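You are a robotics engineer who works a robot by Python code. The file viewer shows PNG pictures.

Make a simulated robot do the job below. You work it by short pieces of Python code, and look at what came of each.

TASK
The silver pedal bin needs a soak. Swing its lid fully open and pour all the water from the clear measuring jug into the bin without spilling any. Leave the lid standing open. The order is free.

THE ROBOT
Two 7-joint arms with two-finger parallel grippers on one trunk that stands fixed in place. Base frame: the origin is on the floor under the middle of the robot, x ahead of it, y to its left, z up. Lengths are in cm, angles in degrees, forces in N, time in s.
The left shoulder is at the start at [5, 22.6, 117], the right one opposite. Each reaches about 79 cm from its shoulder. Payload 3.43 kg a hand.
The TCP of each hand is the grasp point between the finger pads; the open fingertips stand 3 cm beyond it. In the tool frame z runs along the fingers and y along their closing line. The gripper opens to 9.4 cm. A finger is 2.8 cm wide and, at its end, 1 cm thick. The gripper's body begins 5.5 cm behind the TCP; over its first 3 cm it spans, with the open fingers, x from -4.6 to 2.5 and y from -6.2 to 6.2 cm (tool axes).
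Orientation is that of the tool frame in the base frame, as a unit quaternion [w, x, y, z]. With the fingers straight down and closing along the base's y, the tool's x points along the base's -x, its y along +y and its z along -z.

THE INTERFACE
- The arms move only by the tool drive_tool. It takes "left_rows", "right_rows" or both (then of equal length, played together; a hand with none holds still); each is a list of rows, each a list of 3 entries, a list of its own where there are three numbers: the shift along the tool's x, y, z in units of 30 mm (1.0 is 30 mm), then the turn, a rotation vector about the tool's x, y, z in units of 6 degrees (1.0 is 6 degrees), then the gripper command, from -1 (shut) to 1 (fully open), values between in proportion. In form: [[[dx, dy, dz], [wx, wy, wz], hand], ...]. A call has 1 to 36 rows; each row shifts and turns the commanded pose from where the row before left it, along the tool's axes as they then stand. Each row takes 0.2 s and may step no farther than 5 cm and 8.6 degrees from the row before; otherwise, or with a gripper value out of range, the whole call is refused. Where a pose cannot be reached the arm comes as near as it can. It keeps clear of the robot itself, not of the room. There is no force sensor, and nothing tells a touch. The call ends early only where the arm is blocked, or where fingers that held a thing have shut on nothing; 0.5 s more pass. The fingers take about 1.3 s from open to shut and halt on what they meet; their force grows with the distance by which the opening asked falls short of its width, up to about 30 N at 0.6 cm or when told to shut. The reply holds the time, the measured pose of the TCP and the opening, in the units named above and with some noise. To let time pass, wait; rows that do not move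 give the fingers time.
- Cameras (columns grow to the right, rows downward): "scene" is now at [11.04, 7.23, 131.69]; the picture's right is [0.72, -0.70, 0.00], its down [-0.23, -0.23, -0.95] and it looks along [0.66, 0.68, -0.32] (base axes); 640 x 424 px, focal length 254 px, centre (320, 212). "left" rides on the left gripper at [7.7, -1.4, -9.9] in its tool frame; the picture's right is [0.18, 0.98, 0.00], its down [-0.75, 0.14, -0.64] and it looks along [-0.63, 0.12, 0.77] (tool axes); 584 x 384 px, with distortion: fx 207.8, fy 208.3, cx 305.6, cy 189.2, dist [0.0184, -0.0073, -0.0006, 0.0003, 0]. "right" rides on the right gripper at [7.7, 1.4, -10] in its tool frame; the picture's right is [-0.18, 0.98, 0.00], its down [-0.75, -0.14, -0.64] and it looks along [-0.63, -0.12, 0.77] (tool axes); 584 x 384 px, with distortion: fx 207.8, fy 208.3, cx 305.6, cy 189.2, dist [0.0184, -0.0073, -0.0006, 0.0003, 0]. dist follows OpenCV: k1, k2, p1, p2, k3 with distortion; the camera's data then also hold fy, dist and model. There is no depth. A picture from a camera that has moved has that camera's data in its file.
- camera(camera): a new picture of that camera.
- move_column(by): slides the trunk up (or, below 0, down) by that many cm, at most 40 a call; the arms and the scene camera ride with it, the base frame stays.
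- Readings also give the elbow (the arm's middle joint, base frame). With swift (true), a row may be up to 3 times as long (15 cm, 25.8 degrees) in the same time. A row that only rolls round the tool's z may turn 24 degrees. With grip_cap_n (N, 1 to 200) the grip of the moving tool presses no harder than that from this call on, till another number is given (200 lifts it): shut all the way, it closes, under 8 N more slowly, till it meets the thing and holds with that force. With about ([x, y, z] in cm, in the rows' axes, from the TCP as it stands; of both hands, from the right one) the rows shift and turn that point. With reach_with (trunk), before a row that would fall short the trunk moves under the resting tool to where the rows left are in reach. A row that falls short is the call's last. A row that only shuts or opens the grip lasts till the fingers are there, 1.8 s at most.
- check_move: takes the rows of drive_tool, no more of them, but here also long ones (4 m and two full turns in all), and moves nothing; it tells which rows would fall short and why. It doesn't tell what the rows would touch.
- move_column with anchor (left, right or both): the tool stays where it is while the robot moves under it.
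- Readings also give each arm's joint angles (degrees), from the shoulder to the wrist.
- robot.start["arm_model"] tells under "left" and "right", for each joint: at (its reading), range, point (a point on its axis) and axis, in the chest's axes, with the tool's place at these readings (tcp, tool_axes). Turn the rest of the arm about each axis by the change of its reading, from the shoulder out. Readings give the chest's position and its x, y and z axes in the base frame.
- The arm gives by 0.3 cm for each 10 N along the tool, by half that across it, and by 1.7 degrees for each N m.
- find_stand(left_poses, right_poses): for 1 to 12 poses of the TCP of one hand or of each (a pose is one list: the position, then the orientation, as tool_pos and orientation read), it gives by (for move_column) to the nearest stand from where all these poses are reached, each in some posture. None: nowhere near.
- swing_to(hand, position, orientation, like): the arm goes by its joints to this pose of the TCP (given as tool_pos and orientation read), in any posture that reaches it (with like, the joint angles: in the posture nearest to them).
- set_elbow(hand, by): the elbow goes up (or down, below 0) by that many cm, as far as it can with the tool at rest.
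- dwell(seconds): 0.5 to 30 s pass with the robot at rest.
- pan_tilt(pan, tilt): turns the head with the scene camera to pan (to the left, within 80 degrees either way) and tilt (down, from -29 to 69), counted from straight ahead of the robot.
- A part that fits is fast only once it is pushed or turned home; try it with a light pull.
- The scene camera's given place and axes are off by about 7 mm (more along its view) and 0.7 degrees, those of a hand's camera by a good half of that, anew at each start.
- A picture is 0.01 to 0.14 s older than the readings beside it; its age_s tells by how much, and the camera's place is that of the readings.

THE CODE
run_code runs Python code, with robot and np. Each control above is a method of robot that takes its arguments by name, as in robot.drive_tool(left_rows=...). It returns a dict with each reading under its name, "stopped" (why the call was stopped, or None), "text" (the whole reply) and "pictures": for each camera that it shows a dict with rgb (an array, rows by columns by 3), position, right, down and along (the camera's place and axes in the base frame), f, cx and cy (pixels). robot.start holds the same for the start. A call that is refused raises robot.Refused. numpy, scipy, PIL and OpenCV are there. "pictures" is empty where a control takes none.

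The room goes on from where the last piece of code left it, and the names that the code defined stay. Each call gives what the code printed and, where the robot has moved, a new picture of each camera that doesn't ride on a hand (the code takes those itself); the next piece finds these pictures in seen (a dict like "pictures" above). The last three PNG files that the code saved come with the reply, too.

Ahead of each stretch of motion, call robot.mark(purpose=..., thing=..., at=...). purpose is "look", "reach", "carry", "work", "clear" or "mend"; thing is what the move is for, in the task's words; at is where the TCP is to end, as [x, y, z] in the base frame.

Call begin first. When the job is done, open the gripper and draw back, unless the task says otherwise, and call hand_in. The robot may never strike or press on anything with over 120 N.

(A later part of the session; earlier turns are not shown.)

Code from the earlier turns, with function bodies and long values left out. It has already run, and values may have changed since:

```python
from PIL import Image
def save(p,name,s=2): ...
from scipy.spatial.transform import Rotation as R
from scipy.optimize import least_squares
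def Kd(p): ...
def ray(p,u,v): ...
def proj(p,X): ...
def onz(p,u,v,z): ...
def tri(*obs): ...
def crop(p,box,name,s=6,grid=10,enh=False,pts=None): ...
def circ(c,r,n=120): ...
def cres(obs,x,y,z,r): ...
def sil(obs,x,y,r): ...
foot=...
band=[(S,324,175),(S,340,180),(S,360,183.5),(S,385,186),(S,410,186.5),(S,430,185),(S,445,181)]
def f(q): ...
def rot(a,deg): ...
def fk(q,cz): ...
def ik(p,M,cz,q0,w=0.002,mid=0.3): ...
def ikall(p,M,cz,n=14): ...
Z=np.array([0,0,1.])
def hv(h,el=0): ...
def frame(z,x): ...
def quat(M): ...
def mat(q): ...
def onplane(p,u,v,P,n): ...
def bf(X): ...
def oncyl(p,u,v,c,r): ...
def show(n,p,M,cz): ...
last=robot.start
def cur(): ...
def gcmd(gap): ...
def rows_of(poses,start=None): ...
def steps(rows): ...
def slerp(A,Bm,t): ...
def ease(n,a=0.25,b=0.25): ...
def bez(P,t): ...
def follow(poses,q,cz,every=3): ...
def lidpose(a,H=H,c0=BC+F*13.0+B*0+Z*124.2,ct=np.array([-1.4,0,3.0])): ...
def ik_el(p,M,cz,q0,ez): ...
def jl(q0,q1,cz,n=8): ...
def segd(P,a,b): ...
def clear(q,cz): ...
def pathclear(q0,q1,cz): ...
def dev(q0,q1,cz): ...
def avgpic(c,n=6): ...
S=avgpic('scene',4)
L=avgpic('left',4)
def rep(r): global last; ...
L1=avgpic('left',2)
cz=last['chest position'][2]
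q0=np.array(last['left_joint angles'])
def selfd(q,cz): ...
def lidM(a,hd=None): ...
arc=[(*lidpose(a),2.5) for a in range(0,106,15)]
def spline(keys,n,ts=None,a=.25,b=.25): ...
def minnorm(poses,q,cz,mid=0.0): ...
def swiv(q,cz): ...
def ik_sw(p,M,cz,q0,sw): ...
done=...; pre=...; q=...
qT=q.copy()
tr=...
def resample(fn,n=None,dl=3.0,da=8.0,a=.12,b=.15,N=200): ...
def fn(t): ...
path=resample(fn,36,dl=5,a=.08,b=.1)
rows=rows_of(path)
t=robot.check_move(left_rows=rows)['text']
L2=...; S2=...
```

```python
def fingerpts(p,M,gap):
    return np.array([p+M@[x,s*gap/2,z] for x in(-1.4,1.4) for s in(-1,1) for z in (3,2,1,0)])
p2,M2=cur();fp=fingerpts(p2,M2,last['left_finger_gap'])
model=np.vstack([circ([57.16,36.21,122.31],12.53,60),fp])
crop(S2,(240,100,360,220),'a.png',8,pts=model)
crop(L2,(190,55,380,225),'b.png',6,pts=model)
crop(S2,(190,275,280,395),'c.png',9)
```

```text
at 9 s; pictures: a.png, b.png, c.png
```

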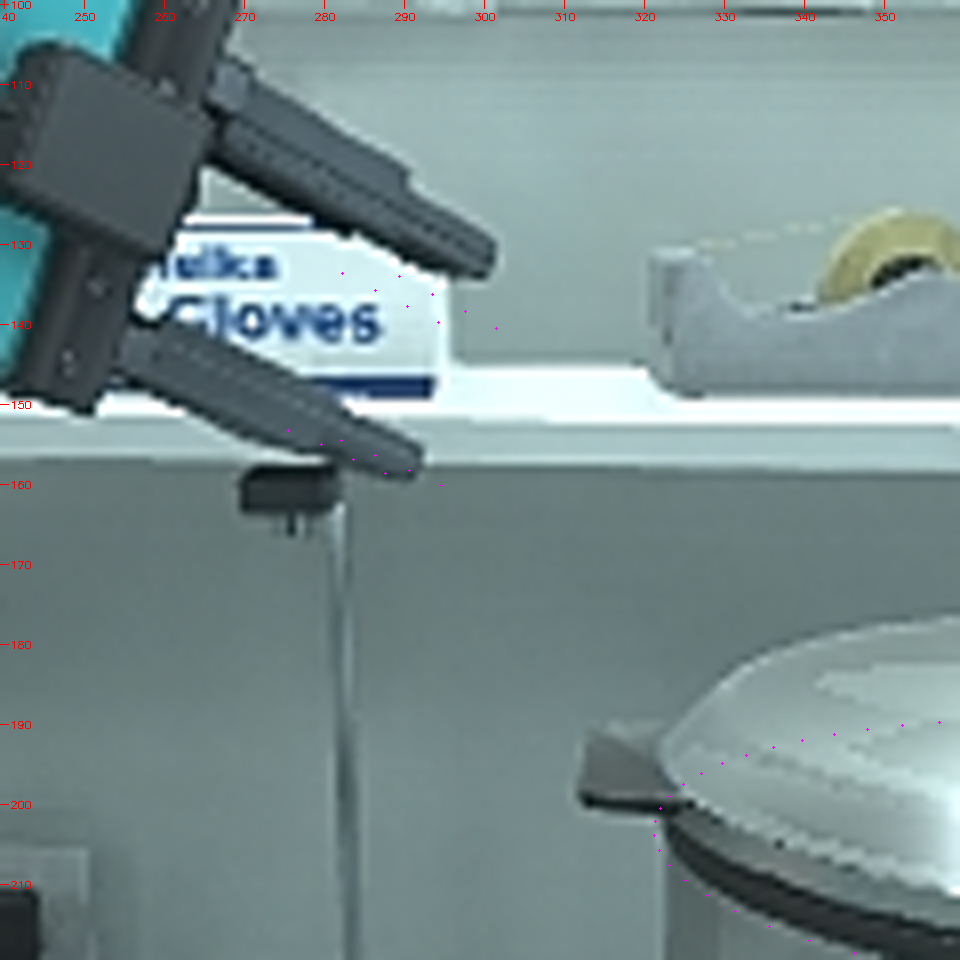

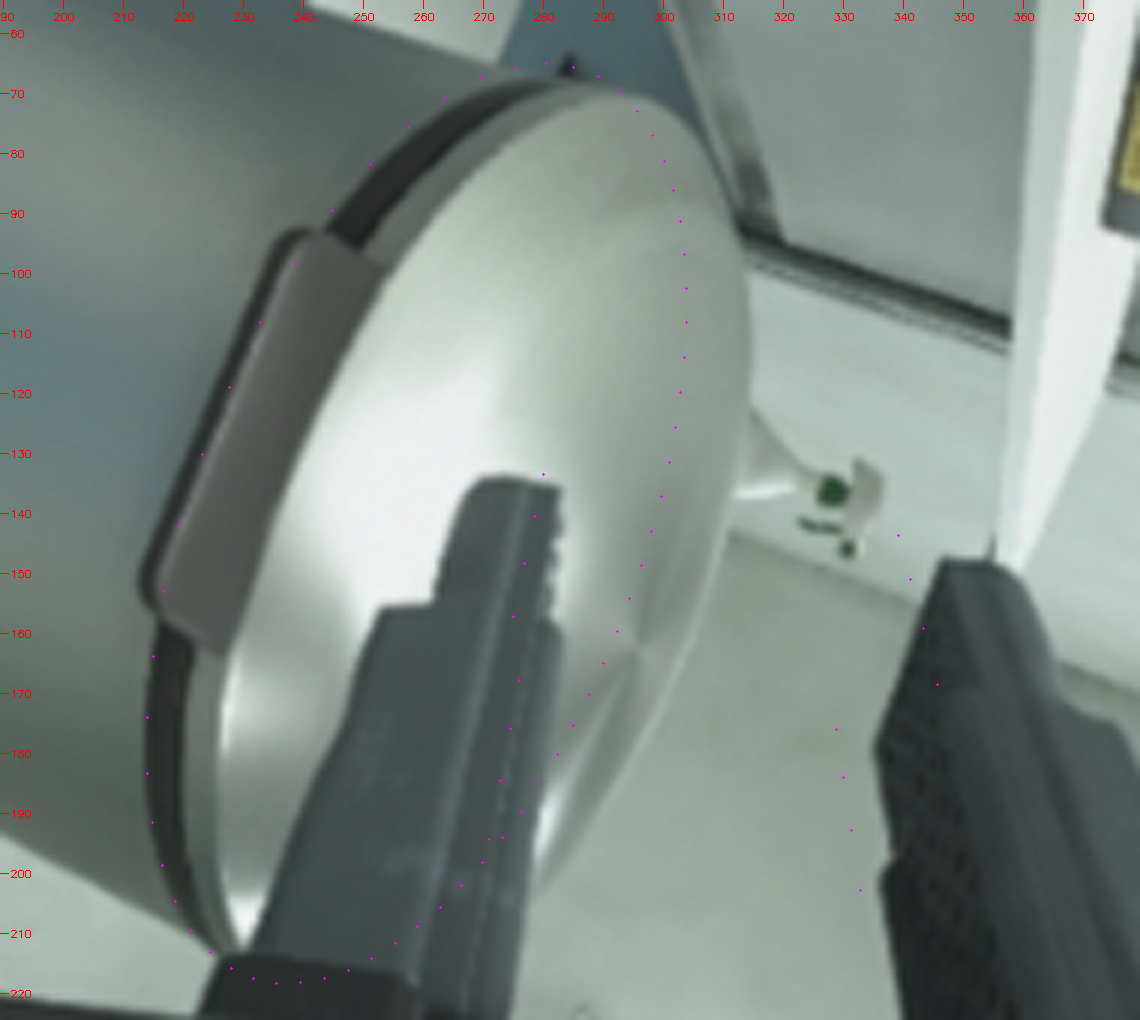

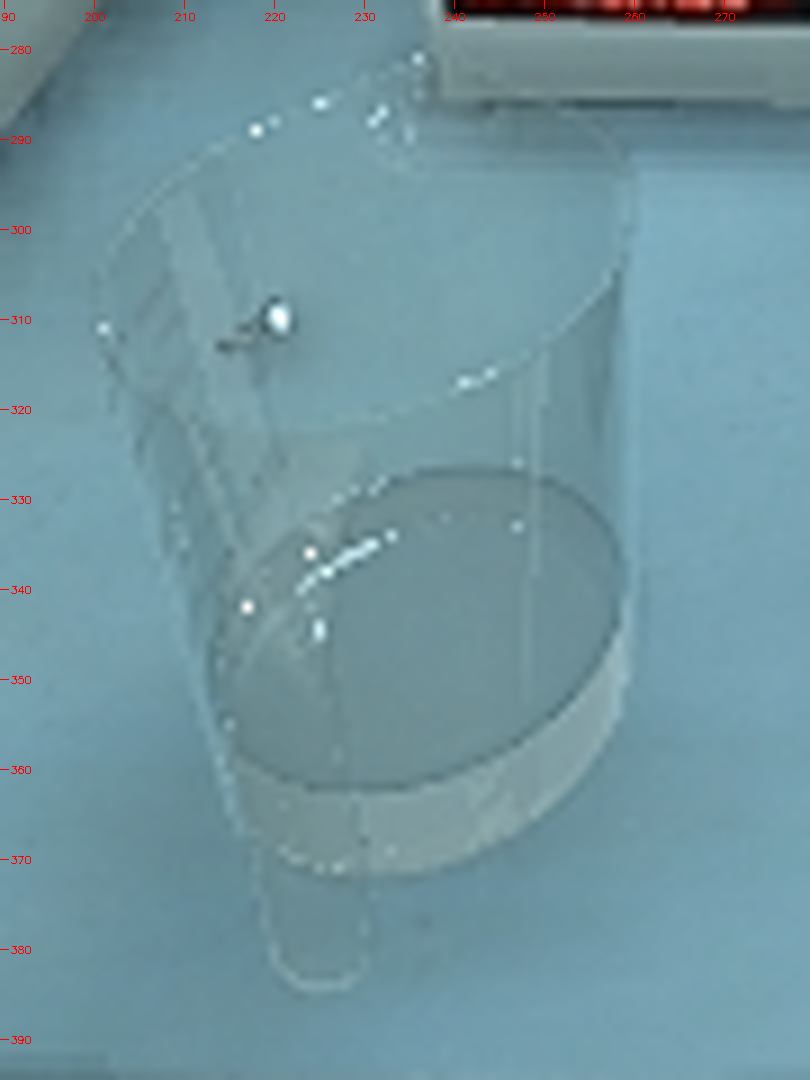

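```python
fp0=fingerpts(np.array([13.2,47.24,128.75]),mat([0,0,1,0]),9.4)
def multi(items,name):
    ims=[]
    for it in items:
        crop(it[0],it[1],'/tmp/t.jpg',it[2],**(it[3] if len(it)>3 else {}));ims.append(Image.open('/tmp/t.jpg').copy())
    W=sum(i.width for i in ims);Hh=max(i.height for i in ims);o=Image.new('RGB',(W,Hh));x=0
    for i in ims:o.paste(i,(x,0));x+=i.width
    o.save(name)
multi([(S,(60,130,130,195),7,dict(pts=fp0)),(S2,(290,290,340,345),8),(L2,(0,0,80,100),6)],'a.png')
multi([(S2,(305,165,455,380),5)],'b.png')
multi([(L1,(230,85,380,220),8)],'c.png')
```

```text
at 9 s; pictures: a.png, b.png, c.png
```

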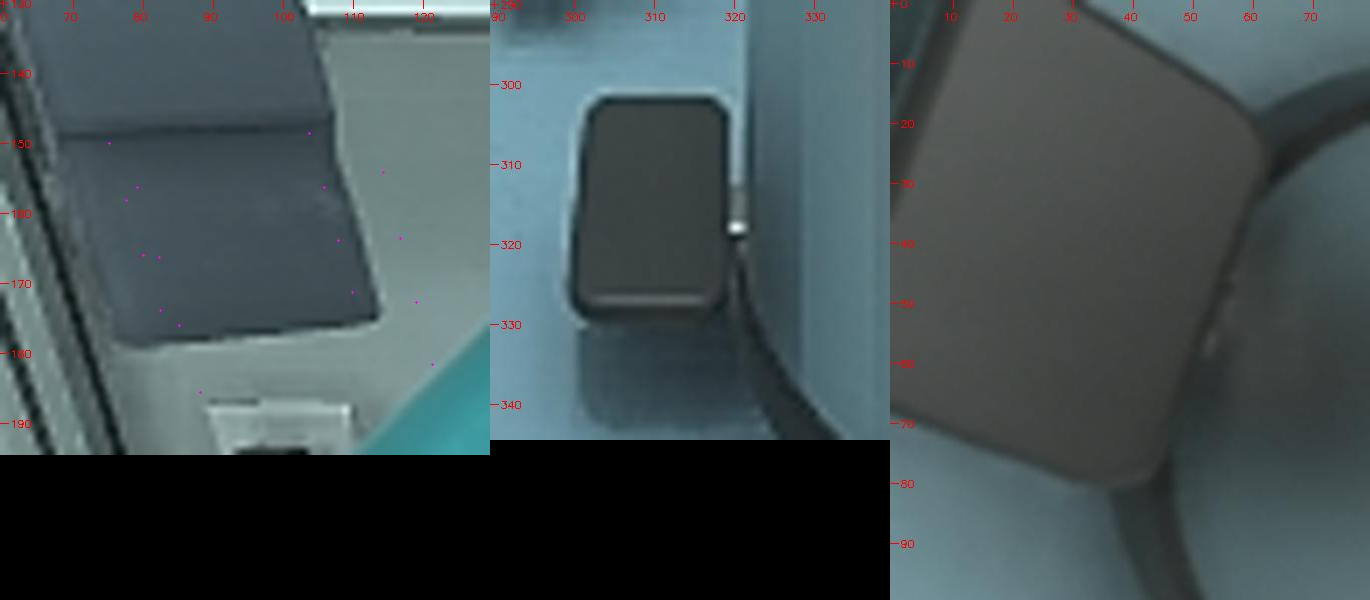

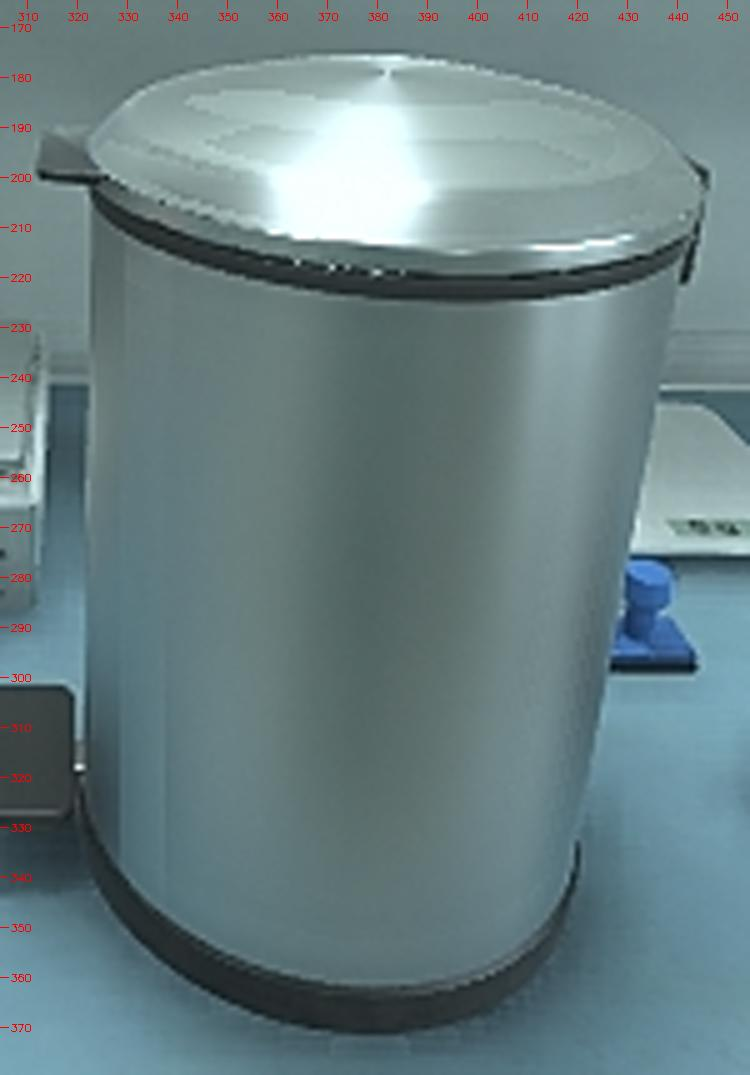

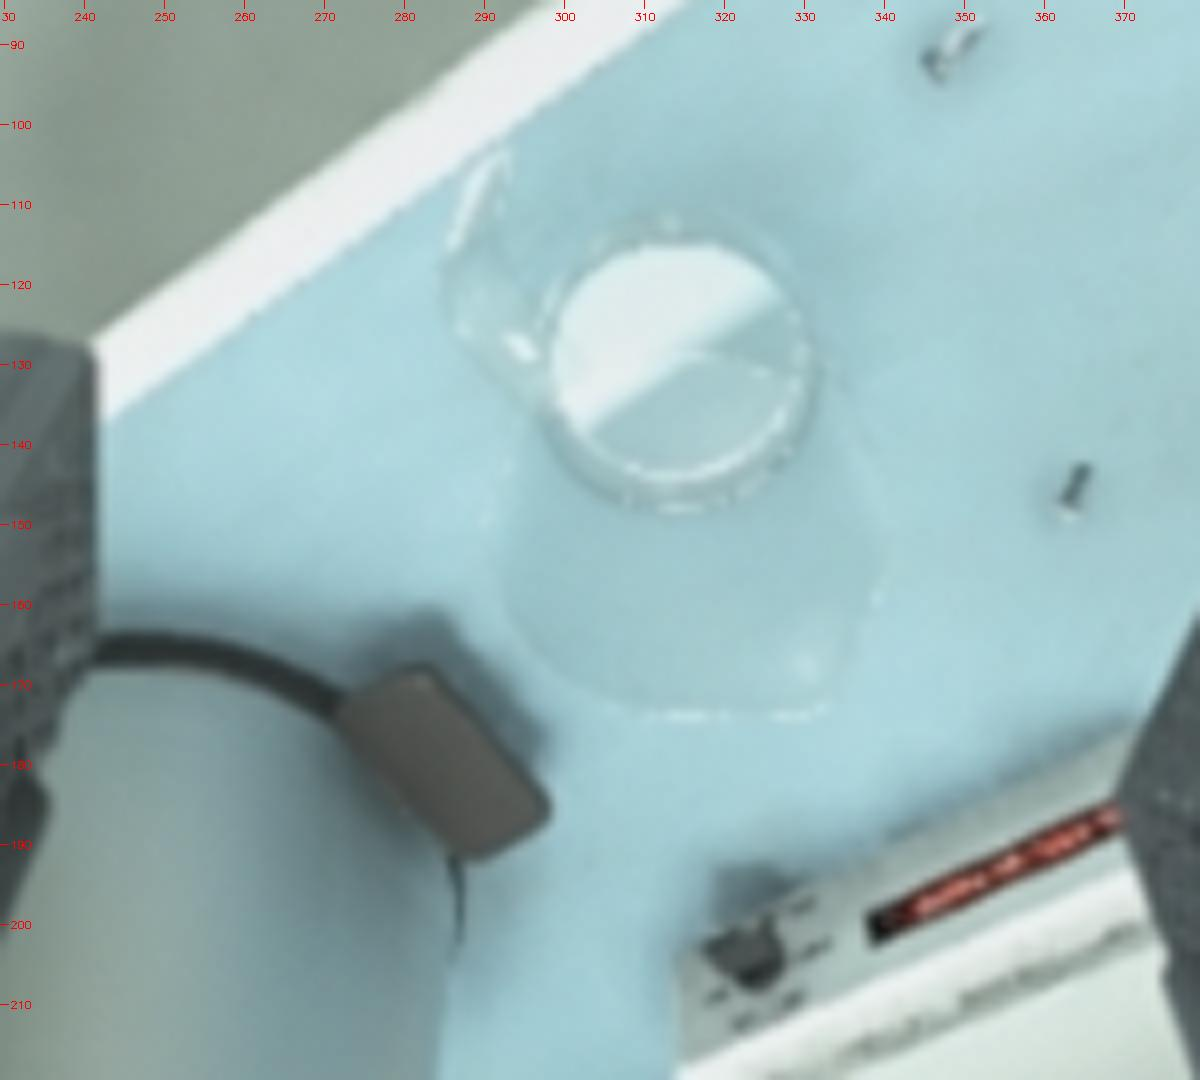

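```python
def adj(p,d):
    A=np.stack([p['right'],p['down'],p['along']],1);q=dict(p);q['position']=p['position']+A@d[:3];A=A@R.from_rotvec(np.radians(d[3:6])).as_matrix();q['right'],q['down'],q['along']=A.T;return q
V={'S':S,'S2':S2,'L':L,'L1':L1,'L2':L2}
TP={'S':(np.array([13.2,47.24,128.72]),mat([0,0,1,0]),9.4),'S2':(p2,M2,4.1)};TP['L']=TP['S'];TP['L2']=TP['S2']
FO=[('S',1,-1,80.5,179.3),('S',-1,-1,114,175),('S2',-1,1,300,134.7),('S2',-1,-1,292.8,155.5),('L',1,1,383.5,154),('L',-1,1,368.5,184.5),('L',1,-1,242,128),('L2',1,1,346.5,147.5),('L2',-1,1,335.5,179),('L2',1,-1,283,135.5)]
PO={'pfl':[('S',301.2,279.8),('S2',301.6,301.5),('L',299,200.5),('L1',299.2,185.8)],
'pfr':[('S',320,280),('S2',319.4,301.5),('L',285.5,207.5),('L1',287.7,193.3),('L2',64,21.5)],
'pnl':[('S',298.7,303.5),('S2',299.4,327.2),('L',280,180),('L1',283,167)],
'pnr':[('S',320,303.5),('S2',319.2,327.2),('L',267.5,187.7),('L1',270.7,173.8),('L2',41.5,82.5)],
'disp':[('S',279,258),('L',340,213.5),('L1',337.7,198.8)],
'screw':[('S2',220.3,309.8),('L',367.7,160),('L1',363.3,148.7)],
'tabn':[('S',312.5,165),('S2',311.7,198.5),('L2',213.5,156)],
'tabf':[('S2',312.8,190),('L2',238.5,91.5)],
'tabrn':[('S',325.5,165.2),('S2',325,199.5),('L2',227.5,164.3)]}
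CO={'foot':[('S',u,v) for p,u,v in foot[:8]]+[('L',u,v) for p,u,v in foot[8:]]+[('S2',323,344),('S2',335,357.5),('S2',355,367.5),('S2',380,371),('S2',400,367),('S2',415,356),('L1',243,163.7),('L1',252,163.5),('L1',263,166),('L1',271,170.5),('L2',37.5,85),('L2',41.5,96),('L2',70,15)],
'band':[('S',u,v) for p,u,v in band[1:]]+[('S2',335,213),('S2',360,221),('S2',390,224.6),('S2',420,223),('S2',438,217),('L2',244.5,91),('L2',258,76.5),('L2',272,68.5),('L2',215.3,162),('L2',213.6,180),('L2',217,201)]}
def unpack(x): return x[:6],x[6:12],x[12],x[13],x[14:19]
def fba(x):
    ds,dl,dg,dz,b=unpack(x);W={k:adj(v,ds if k[0]=='S' else dl) for k,v in V.items()}
    r=list(ds/[.5,.5,1,.5,.5,.5])+list(dl/[.3,.3,.5,.3,.3,.3])+[dg/.15,dz/.15]
    for k,sx,sy,u,v in FO:
        p,M,g=TP[k];r+=list((proj(W[k],p+M@[1.4*sx,sy*(g+dg)/2,3+dz])[0]-[u,v])/1.0)
    for n,o in PO.items():
        X=tri(*[(W[k],u,v) for k,u,v in o])[0]
        for k,u,v in o: r+=list((proj(W[k],X)[0]-[u,v])/.8)
    for n,z in(('foot',b[2]),('band',b[3])):
        C=circ([b[0],b[1],z],b[4],240)
        for k in set(o[0] for o in CO[n]):
            U=proj(W[k],C)
            for kk,u,v in CO[n]:
                if kk!=k: continue
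                i=np.argmin(np.linalg.norm(U-[u,v],axis=1));t=U[(i+1)%240]-U[i-1];t/=np.linalg.norm(t);e=U[i]-[u,v];r.append((e[0]*t[1]-e[1]*t[0])/.8)
    return np.array(r)
s=least_squares(fba,np.r_[np.zeros(14),57.16,36.21,88.6,122.3,12.5],loss='soft_l1',diff_step=None);DS,DL,dg,dz,b=unpack(s.x);print(DS,DL,dg,dz,b,np.sqrt(np.mean(s.fun**2)));print(s.fun.round(1))
W={k:adj(v,DS if k[0]=='S' else DL) for k,v in V.items()}
BC=np.array([b[0],b[1],0]);PX={n:tri(*[(W[k],u,v) for k,u,v in o])[0] for n,o in PO.items()}
pc=np.mean([PX[k] for k in('pfl','pfr','pnl','pnr')],0)-BC;ang=np.degrees(np.arctan2(pc[1],pc[0]));print(ang);F=hv(ang);B=hv(ang-90)
for n,X in PX.items(): print(n,X,bf(X))
print('hinge top',bf(tri((W['S'],452.3,164.5),(W['S2'],446.3,199.5))[0]))
for off in(-2.5,-3.5,-4.5): print(bf(onplane(W['S2'],446.3,199.5,BC+B*off,B)),bf(onplane(W['S'],452.3,164.5,BC+B*off,B)),bf(onplane(W['S2'],442.5,221,BC+B*off,B)))
for v in [186,180.5,173.5]: print(v,bf(oncyl(W['S'],390,v,BC,b[4])))
multi([(S2,(425,185,460,230),16),(S,(430,150,465,195),16)],'a.png')
```

```text
[-0.09  0.49  0.6  -0.44  0.54 -0.32] [-0.36 -0.21  0.43  0.22 -0.02 -0.31] 0.19825575645088997 0.1214137771693191 [ 57.55  35.8   87.56 121.49  12.45] 0.7176653466556492
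[-0.2  1.   0.6 -0.9  1.1 -0.6 -1.2 -0.7  0.9  0.7 -0.1 -1.   1.3  0.8 -0.9 -1.1  0.4 -0.4  0.5 -0.   0.2 -0.  -1.2  0.2 -1.6  1.  -2.   0.5  0.6
 -1.6 -0.  -0.4  0.8 -0.9 -0.2  0.5 -0.2 -0.1 -0.6 -0.1  0.5  0.5 -0.   0.   0.5 -0.4  0.5 -0.1  0.2 -0.3  0.6  1.3 -0.1  0.7 -0.3  0.   0.2  0.6
 -0.3 -0.  -0.5  0.8  0.2  0.1 -0.3  0.4  0.1  0.6 -1.4 -0.2  0.2 -0.4 -0.2 -0.3  0.2 -0.1  0.8 -0.7  0.2  0.1 -0.  -0.9 -0.7  0.2  0.4  0.2  1.
  0.2 -0.3  0.4  1.3  0.4 -0.1  0.5 -0.1 -0.2  0.5  0.2 -0.5  0.1  0.3 -0.1  3.4  3.   1.3  0.1  0.   0.8 -0.2 -0.2 -0.6 -0.5 -0.1 -0.1 -0.9  0.5
  0.4  0.1 -0.5 -0.5 -0.5 -0.2  0.4 -1.1 -0.3  0.  -0.1 -0.6  0.   0.1  0.4  0.6  0.4 -0.4  0.   0.3  0.2 -0.4  0.1  0.1]
135.3908011403532
pfl [47.96 51.35 92.02] [17.75  4.34 92.02]
pfr [51.65 48.   91.99] [12.76  4.54 91.99]
pnl [41.82 45.06 91.62] [17.7  -4.45 91.62]
pnr [45.29 41.69 91.6 ] [12.86 -4.42 91.6 ]
disp [51.09 65.31 91.77] [25.32 16.47 91.77]
screw [32.65 68.26 88.18] [40.52  5.62 88.18]
tabn [ 44.83  43.69 123.33] [ 14.59  -3.32 123.33]
tabf [ 49.54  48.56 123.31] [ 14.66   3.46 123.31]
tabrn [ 46.36  41.53 123.34] [ 11.99  -3.78 123.34]
hinge top [-11.47  -5.45 123.99]
[-13.03  -2.5  123.13] [-12.97  -2.5  123.55] [-13.05  -2.5  118.38]
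[-12.51  -3.5  123.42] [-12.45  -3.5  123.7 ] [-12.53  -3.5  118.76]
[-11.99  -4.5  123.71] [-11.93  -4.5  123.85] [-12.01  -4.5  119.15]
186 [  1.65 -12.34 121.47]
180.5 [  1.74 -12.33 122.38]
173.5 [  1.85 -12.32 123.51]
at 9 s; pictures: a.png
```

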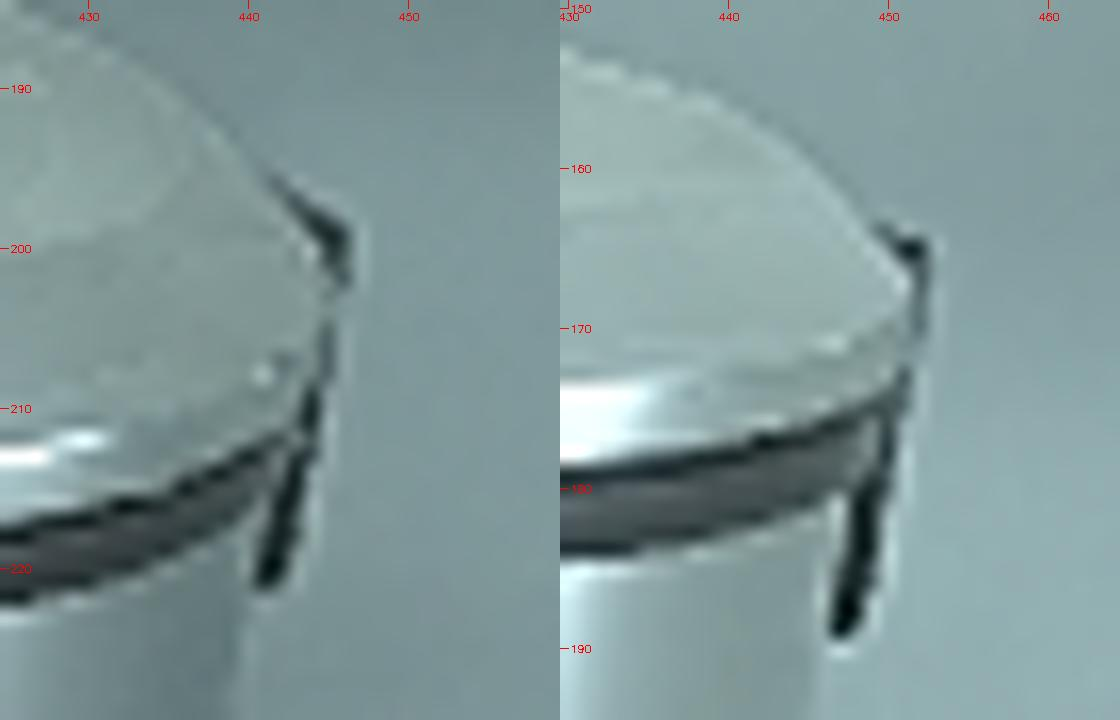

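```python
H=BC-F*12.8+Z*122.8
BINP=np.vstack([circ([*BC[:2],z],12.5,40) for z in (95,105,115,120,123.5)])
def lidpose(a,Fc=13.0,H=None,zt=123.15):
    H=globals()['H'] if H is None else H
    u=min(1,a/90);M=lidM(a);Q=rot(B,a);c=H+Q@(BC+F*(Fc+0.15*u)+B*(-0.2-0.7*u)+Z*zt-H)
    p=c-M@[-1.4,0,3.0];n=Q@Z
    p=p+n*(1.4*(M[:,2]@n))
    return p,M
def pics(n=2):
    return adj(avgpic('scene',n),DS),adj(avgpic('left',n),DL)
def plan_check(path,extra=[]):
    Q=minnorm(path,np.array(last['left_joint angles']),cz);print(steps(rows_of(path)),'end q',Q[-1].round(0),'elbow',fk(Q[-1],cz)[2][3].round(0),'clear',np.min([clear(q,cz) for q in Q],0))
    t=robot.check_move(left_rows=rows_of(path+extra))['text'];print(t);return 'every row' in t,Q
p,M=cur();p1,M1=lidpose(0,13.1)
fn=lambda t:(bez([p,p1+F*5.5+Z*3,p1+F*5.5,p1+F*3,p1],t),slerp(M,M1,min(1,t/0.7)),4.1 if t<.8 else 4.1-(t-.8)/.2*1.9)
path=resample(fn,dl=1.8,da=5,a=.2,b=.45)
arc=[(*lidpose(a),2.2) for a in range(10,111,10)]
ok,Q=plan_check(path+arc)
print([round(clear(q,cz)[0],1) for q in Q]);print(Q[::2].round(0))
for x in path: print(bf(x[0]+x[1]@[-1.4,-x[2]/2,3]),round(x[2],1))
```

```text
(np.float64(4.86), np.float64(11.46), 26) end q [ 109.   15.  -72.   57. -164.   69.   37.] elbow [ 33.  28. 134.] clear [ 0.8   0.35 24.3 ]
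every row is in reach
[np.float64(9.2), np.float64(8.2), np.float64(6.8), np.float64(5.5), np.float64(4.1), np.float64(3.5), np.float64(3.9), np.float64(4.1), np.float64(4.3), np.float64(4.5), np.float64(4.6), np.float64(4.6), np.float64(4.7), np.float64(4.8), np.float64(4.8), np.float64(3.6), np.float64(0.8), np.float64(1.7), np.float64(5.3), np.float64(9.0), np.float64(12.8), np.float64(17.1), np.float64(21.4), np.float64(24.9), np.float64(26.9), np.float64(28.3)]
[[  40.   63.   29.  105. -107.   97.   88.]
 [  34.   57.   36.  110. -111.   97.   86.]
 [  26.   48.   44.  116. -116.   93.   82.]
 [  20.   37.   48.  121. -121.   86.   78.]
 [  17.   27.   49.  125. -127.   76.   73.]
 [  17.   22.   46.  127. -132.   70.   72.]
 [  18.   21.   43.  127. -135.   69.   73.]
 [  18.   21.   42.  127. -136.   69.   74.]
 [  32.   35.   29.  126. -145.   78.   77.]
 [  55.   42.    5.  119. -154.   84.   72.]
 [  77.   37.  -17.  105. -164.   86.   59.]
 [  97.   34.  -48.   88. -164.   81.   54.]
 [ 107.   22.  -67.   68. -164.   74.   44.]]
[ 18.43  -1.84 131.56] 4.1
[ 18.48  -1.76 130.74] 4.1
[ 18.54  -1.63 129.37] 4.1
[ 18.6   -1.46 127.75] 4.1
[ 18.59  -1.27 126.17] 4.1
[ 18.49  -1.07 124.65] 4.1
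[ 18.23  -0.84 123.3 ] 4.1
[ 17.74  -0.61 122.26] 4.1
[ 17.03  -0.38 121.66] 4.1
[ 16.26  -0.21 121.42] 4.1
[ 15.15  -0.2  121.26] 3.9
[ 14.25  -0.2  121.59] 3.1
[ 13.61  -0.2  121.85] 2.6
[ 13.23  -0.2  122.  ] 2.3
[ 13.1   -0.2  122.05] 2.2
at 9 s; pictures: scene
```

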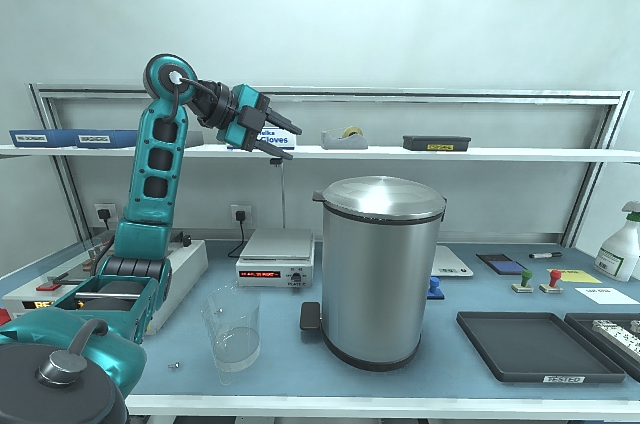

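```python
qn=np.array(last['left_joint angles'])
JUGP=np.vstack([circ([29.2,52.6,z],5.9,16) for z in (91,97,102.3)]+[[[23.2,45.5,z] for z in (91,96,101)]])
for h0,e0 in [(5,0),(5,-15),(-10,-15)]:
    def lidM(a):
        u=min(1,a/90);z=hv(h0+(20-h0)*u**1.5,e0*(1-min(1,a/50)));n=rot(B,a)@Z; return frame(z,np.cross(n,z))
    p1,M1=lidpose(0,13.1)
    path=resample(fn,dl=1.8,da=5,a=.2,b=.45);arc=[(*lidpose(a),2.2) for a in range(5,106,5)]
    for up in [0,3,5]:
        q,e=ik_el(*fk(qn,cz)[:2],cz,qn,115.2+up)
        Q=minnorm(path+arc,q,cz);c=[clear(x,cz)[0] for x in Q];n=len(path)
        print(h0,e0,up,q.round(0),Q[n-1].round(0),round(min(c[:n]),1),round(min(c[n:]),1),'J5',Q[:,4].min().round(),'J6',Q[:,5].max().round(),Q[-1].round(0))
```

```text
5 0 0 [  43.   62.   28.  104. -107.   99.   88.] [  19.   20.   42.  127. -136.   70.   73.] 3.5 1.3 J5 -164.0 J6 99.0 [ 108.   18.  -70.   62. -164.   72.   41.]
5 0 3 [ 20.  75.  37. 104. -95.  84.  91.] [   9.   30.   39.  127. -134.   60.   84.] 5.7 4.6 J5 -164.0 J6 84.0 [ 108.   18.  -70.   62. -164.   72.   41.]
5 0 5 [ -3.  80.  54. 104. -90.  76.  92.] [  -2.   41.   38.  127. -134.   50.   96.] 8.1 8.8 J5 -164.0 J6 81.0 [ 108.   18.  -70.   62. -164.   72.   41.]
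5 -15 0 [  43.   62.   28.  104. -107.   99.   88.] [  21.   34.   36.  125. -136.   84.   88.] 3.8 2.4 J5 -164.0 J6 99.0 [ 108.   18.  -70.   62. -164.   72.   41.]
5 -15 3 [ 20.  75.  37. 104. -95.  84.  91.] [  10.   47.   35.  125. -131.   73.   98.] 7.8 8.1 J5 -164.0 J6 85.0 [ 108.   18.  -70.   62. -164.   72.   41.]
5 -15 5 [ -3.  80.  54. 104. -90.  76.  92.] [  -6.   59.   39.  125. -128.   61.  109.] 12.7 13.6 J5 -152.0 J6 76.0 [ -62.  147.   90.   79. -152.   62.   53.]
-10 -15 0 [  43.   62.   28.  104. -107.   99.   88.] [  24.   36.   41.  115. -118.   86.   73.] 2.9 2.0 J5 -164.0 J6 99.0 [ 108.   18.  -70.   62. -164.   72.   41.]
-10 -15 3 [ 20.  75.  37. 104. -95.  84.  91.] [  11.   47.   39.  115. -110.   73.   79.] 7.6 7.7 J5 -164.0 J6 85.0 [ 108.   18.  -70.   62. -164.   72.   41.]
-10 -15 5 [ -3.  80.  54. 104. -90.  76.  92.] [  -5.   59.   42.  115. -103.   58.   84.] 12.3 13.0 J5 -152.0 J6 76.0 [ -62.  147.   90.   79. -152.   62.   53.]
at 9 s; pictures: none, as the robot has not moved
```

```python
h0,e0=3,-15
def lidM(a):
    u=min(1,a/90);z=hv(h0+(17-h0)*u**1.5,e0*(1-min(1,a/50)));n=rot(B,a)@Z; return frame(z,np.cross(n,z))
p1,M1=lidpose(0,13.15)
robot.mark(purpose='reach',thing='lid of the silver pedal bin',at=p1.tolist())
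rep(robot.set_elbow(hand='left',by=3.2))
p,M=cur()
path=resample(fn,dl=2.0,da=5,a=.2,b=.45)
ok,Q=plan_check(path,[(*lidpose(a),2.2) for a in range(10,111,10)])
if ok and min(clear(q,cz)[0] for q in Q)>6:
    rep(robot.drive_tool(left_rows=rows_of(path)))
    S3,L3=pics();save(L3,'left.png');crop(S3,(240,150,360,240),'a.png',9)
```

```text
time_s: 10.0
left_tool_pos: [41.58, 49.12, 135.1]
left_orientation: [0.406, 0.636, 0.553, 0.353]
left_finger_gap: 4.1
left_joint angles: [22.2, 74.4, 35.4, 104.5, -96.0, 84.5, 91.2]
left_elbow: [9.14, 51.92, 118.15]
right_tool_pos: [48.29, -22.57, 120.07]
right_orientation: [0.0, 0.0, 1.0, 0.0]
right_finger_gap: 9.4
right_joint angles: [101.7, 42.3, -78.4, 87.5, -81.7, 109.6, -132.5]
right_elbow: [28.05, -42.03, 129.01]
trunk travel left (down, up): [-26.6, 0.1]
chest position: [-0.06, -0.03, 123.81]
chest axes: [[1.0, 0.0, -0.0002], [0.0, 1.0, 0.0], [0.0002, 0.0, 1.0]]
head pan, tilt: [45.7, 18.9]
(np.float64(1.91), np.float64(3.55), 12) end q [  10.   45.   36.  124. -128.   73.   95.] elbow [ 10.  45. 104.] clear [ 7.39  0.38 32.16]
every row is in reach
time_s: 12.7
left_tool_pos: [44.94, 46.05, 123.56]
left_orientation: [0.419, 0.546, 0.576, 0.442]
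left_finger_gap: 2.31
left_joint angles: [10.7, 45.0, 36.5, 124.2, -128.5, 74.2, 94.6]
left_elbow: [10.7, 45.13, 103.76]
right_tool_pos: [48.28, -22.58, 120.08]
right_orientation: [0.0, 0.0, 1.0, 0.0]
right_finger_gap: 9.4
right_joint angles: [101.7, 42.3, -78.4, 87.5, -81.7, 109.6, -132.5]
right_elbow: [28.05, -42.03, 129.01]
left joints allow a turn about the tool's z of: [300.0, -120.0]
trunk travel left (down, up): [-26.6, 0.1]
chest position: [-0.08, -0.03, 123.81]
chest axes: [[1.0, 0.0, 0.0], [0.0, 1.0, 0.0], [0.0, 0.0, 1.0]]
head pan, tilt: [45.7, 18.9]
at 13 s; pictures: scene, left.png, a.png
```

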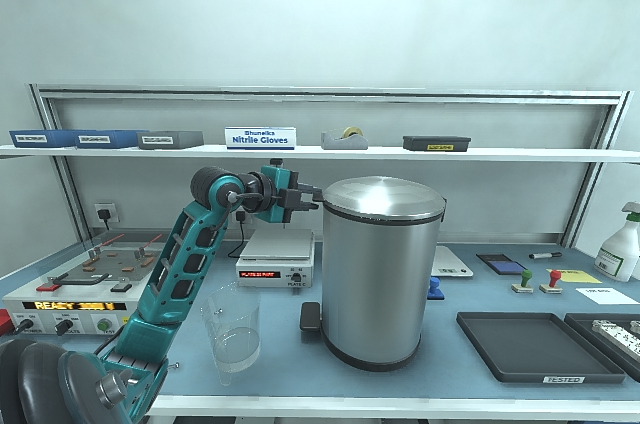

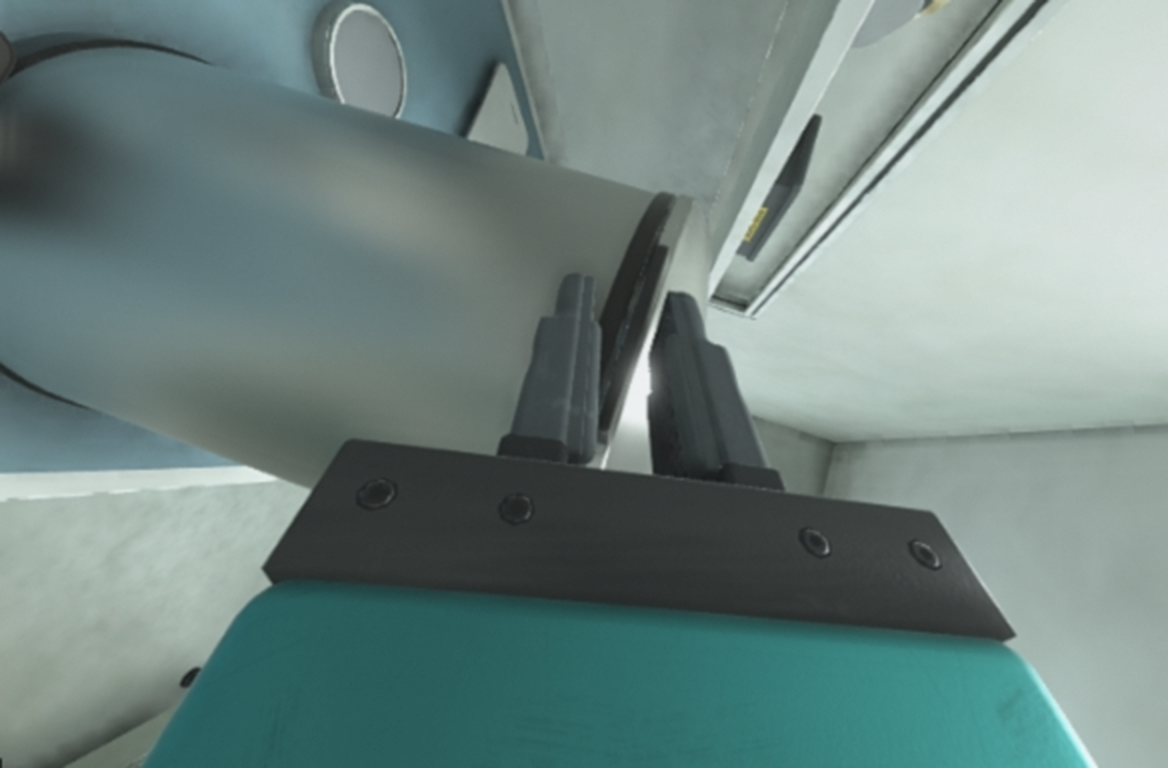

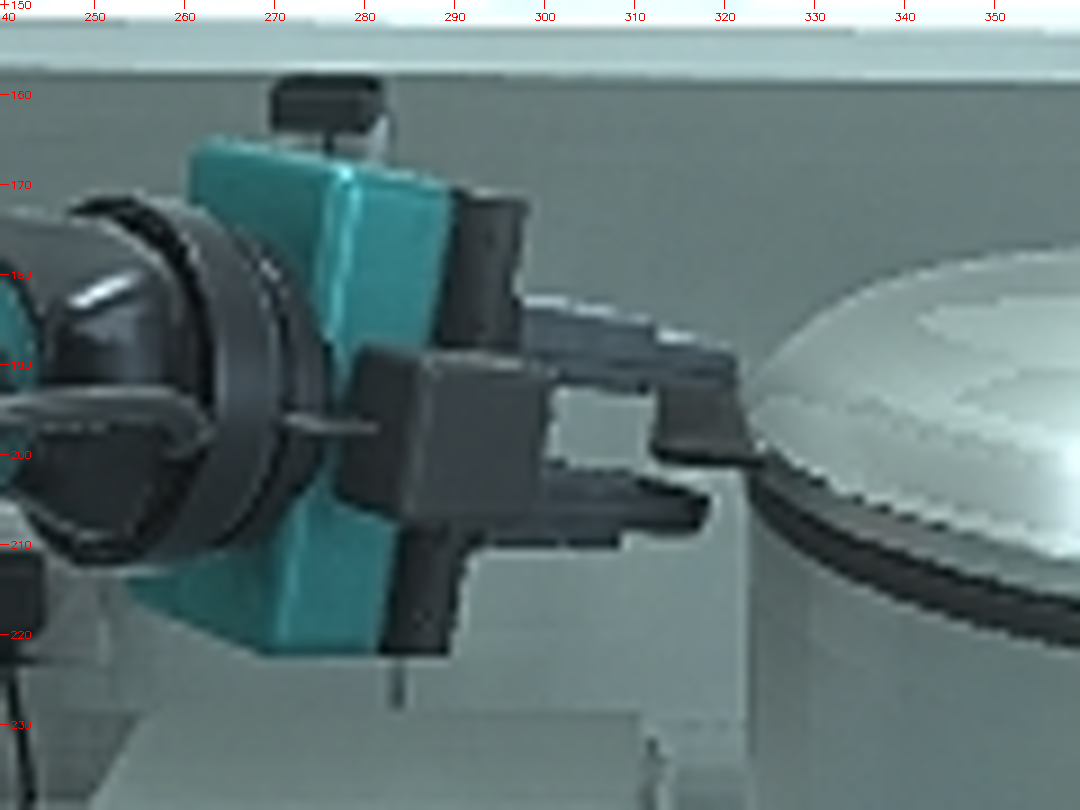

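```python
path=resample(lambda t:(*lidpose(70*t,13.15-0.2*min(1,t*2)),2.2),dl=2.2,da=6,a=.3,b=.2)
ok,Q=plan_check(path,[(*lidpose(a),2.2) for a in range(80,111,10)])
if ok and min(clear(q,cz)[0] for q in Q)>4.5:
    robot.mark(purpose='work',thing='lid of the silver pedal bin',at=path[-1][0].tolist())
    rep(robot.drive_tool(left_rows=rows_of(path)))
    S4,L4=pics();save(L4,'left.png');crop(S4,(310,20,480,240),'a.png',5)
```

```text
(np.float64(2.03), np.float64(4.52), 23) end q [  89.   42.  -37.   98. -157.   80.   60.] elbow [ 28.  42. 125.] clear [ 7.25  0.33 27.48]
every row is in reach
time_s: 17.7
left_tool_pos: [57.29, 31.5, 148.86]
left_orientation: [0.067, 0.673, 0.217, 0.704]
left_finger_gap: 2.13
left_joint angles: [90.6, 42.7, -38.5, 97.8, -155.8, 79.2, 60.9]
left_elbow: [28.11, 42.06, 125.86]
right_tool_pos: [48.22, -22.6, 120.09]
right_orientation: [0.0, 0.0, 1.0, 0.0]
right_finger_gap: 9.4
right_joint angles: [101.6, 42.3, -78.4, 87.6, -81.8, 109.6, -132.4]
right_elbow: [28.05, -42.03, 129.01]
left joints allow a turn about the tool's z of: [260.0, -120.0]
trunk travel left (down, up): [-26.6, 0.1]
chest position: [-0.11, -0.11, 123.9]
chest axes: [[1.0, 0.0, 0.0006], [0.0, 1.0, 0.0002], [-0.0006, -0.0002, 1.0]]
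head pan, tilt: [45.7, 18.9]
at 18 s; pictures: scene, left.png, a.png
```

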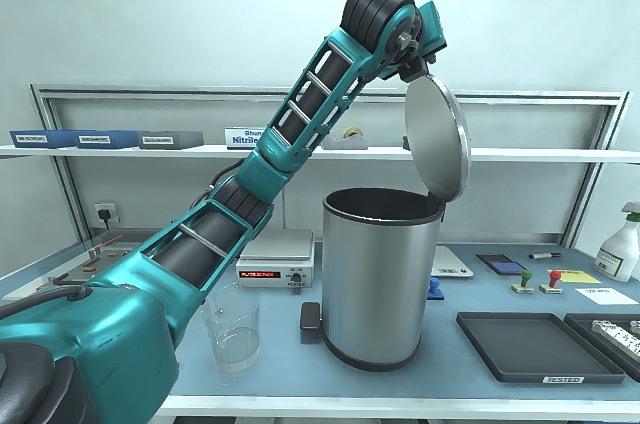

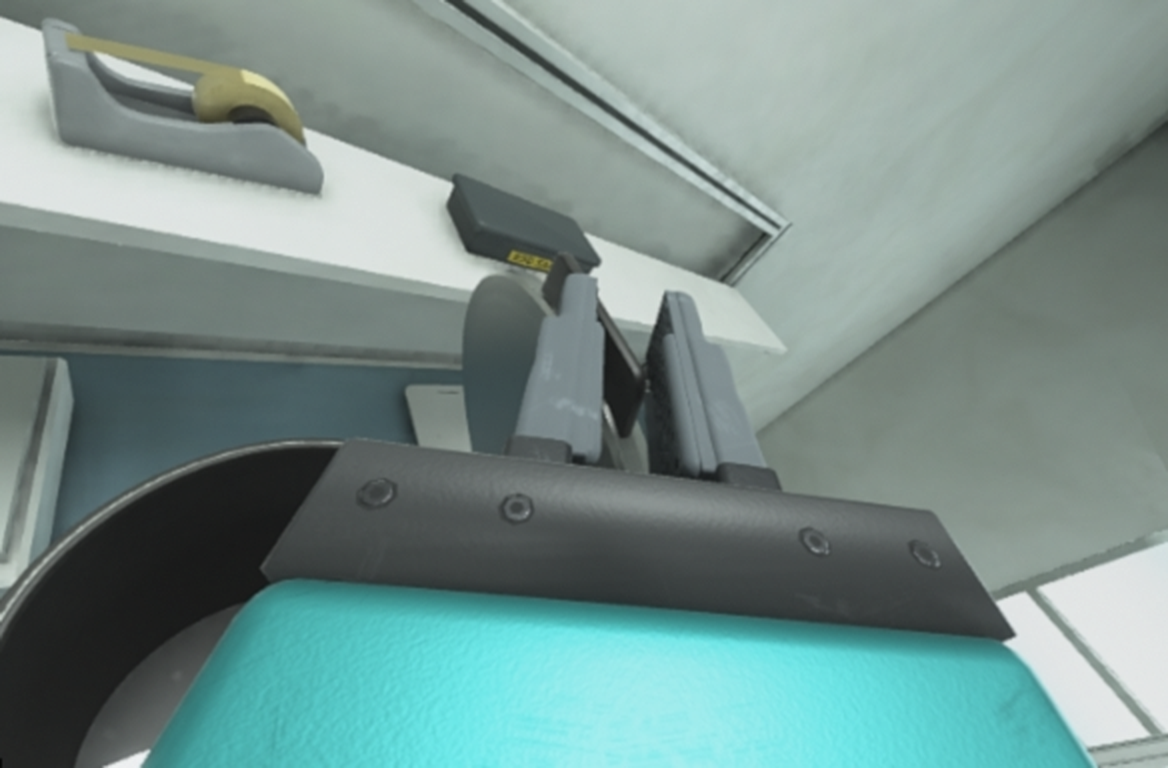

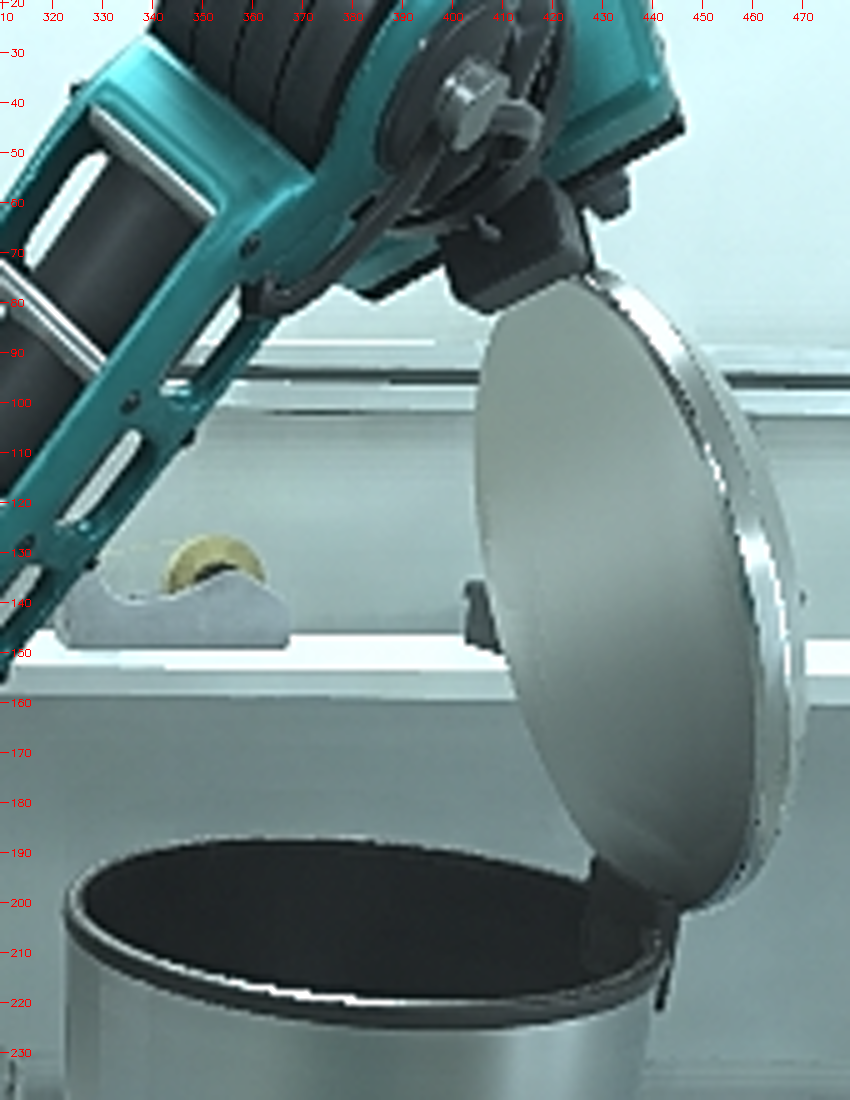

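```python
def lidmodel(a,H_=None):
    H_=H if H_ is None else H_
    P=np.vstack([circ([*BC[:2],122.4],12.4,90),[BC+F*14.6+B*b+Z*123.3 for b in np.linspace(-3.4,3.4,14)],[BC+F*f-B*3.5+Z*123.0 for f in np.linspace(12,14.6,6)]])
    return (P-H_)@rot(B,a).T+H_
crop(L4,(220,110,380,250),'b.png',6,pts=lidmodel(69.3))
path=resample(lambda t:(*lidpose(70+22*t,12.95),2.2+1.2*min(1,t*2)),dl=1.8,da=6,a=.3,b=.4)
robot.mark(purpose='work',thing='lid of the silver pedal bin',at=path[-1][0].tolist())
rep(robot.drive_tool(left_rows=rows_of(path)))
S5,L5=pics();crop(L5,(220,110,400,250),'c.png',6,pts=lidmodel(92));crop(S5,(400,20,580,240),'a.png',5,pts=lidmodel(92))
```

```text
time_s: 20.1
left_tool_pos: [64.79, 24.08, 149.81]
left_orientation: [-0.118, 0.702, 0.091, 0.696]
left_finger_gap: 3.45
left_joint angles: [111.0, 31.5, -71.6, 76.9, -155.5, 72.5, 54.0]
left_elbow: [29.88, 36.61, 133.7]
right_tool_pos: [48.27, -22.6, 120.08]
right_orientation: [0.0, 0.001, 1.0, 0.0]
right_finger_gap: 9.4
right_joint angles: [101.7, 42.3, -78.4, 87.4, -81.7, 109.7, -132.5]
right_elbow: [28.05, -42.03, 129.01]
left joints allow a turn about the tool's z of: [260.0, -120.0]
trunk travel left (down, up): [-26.6, 0.1]
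chest position: [0.02, -0.01, 123.7]
chest axes: [[1.0, 0.0, 0.0], [0.0, 1.0, 0.0], [0.0, 0.0, 1.0]]
head pan, tilt: [45.7, 18.9]
at 20 s; pictures: scene, b.png, c.png, a.png
```

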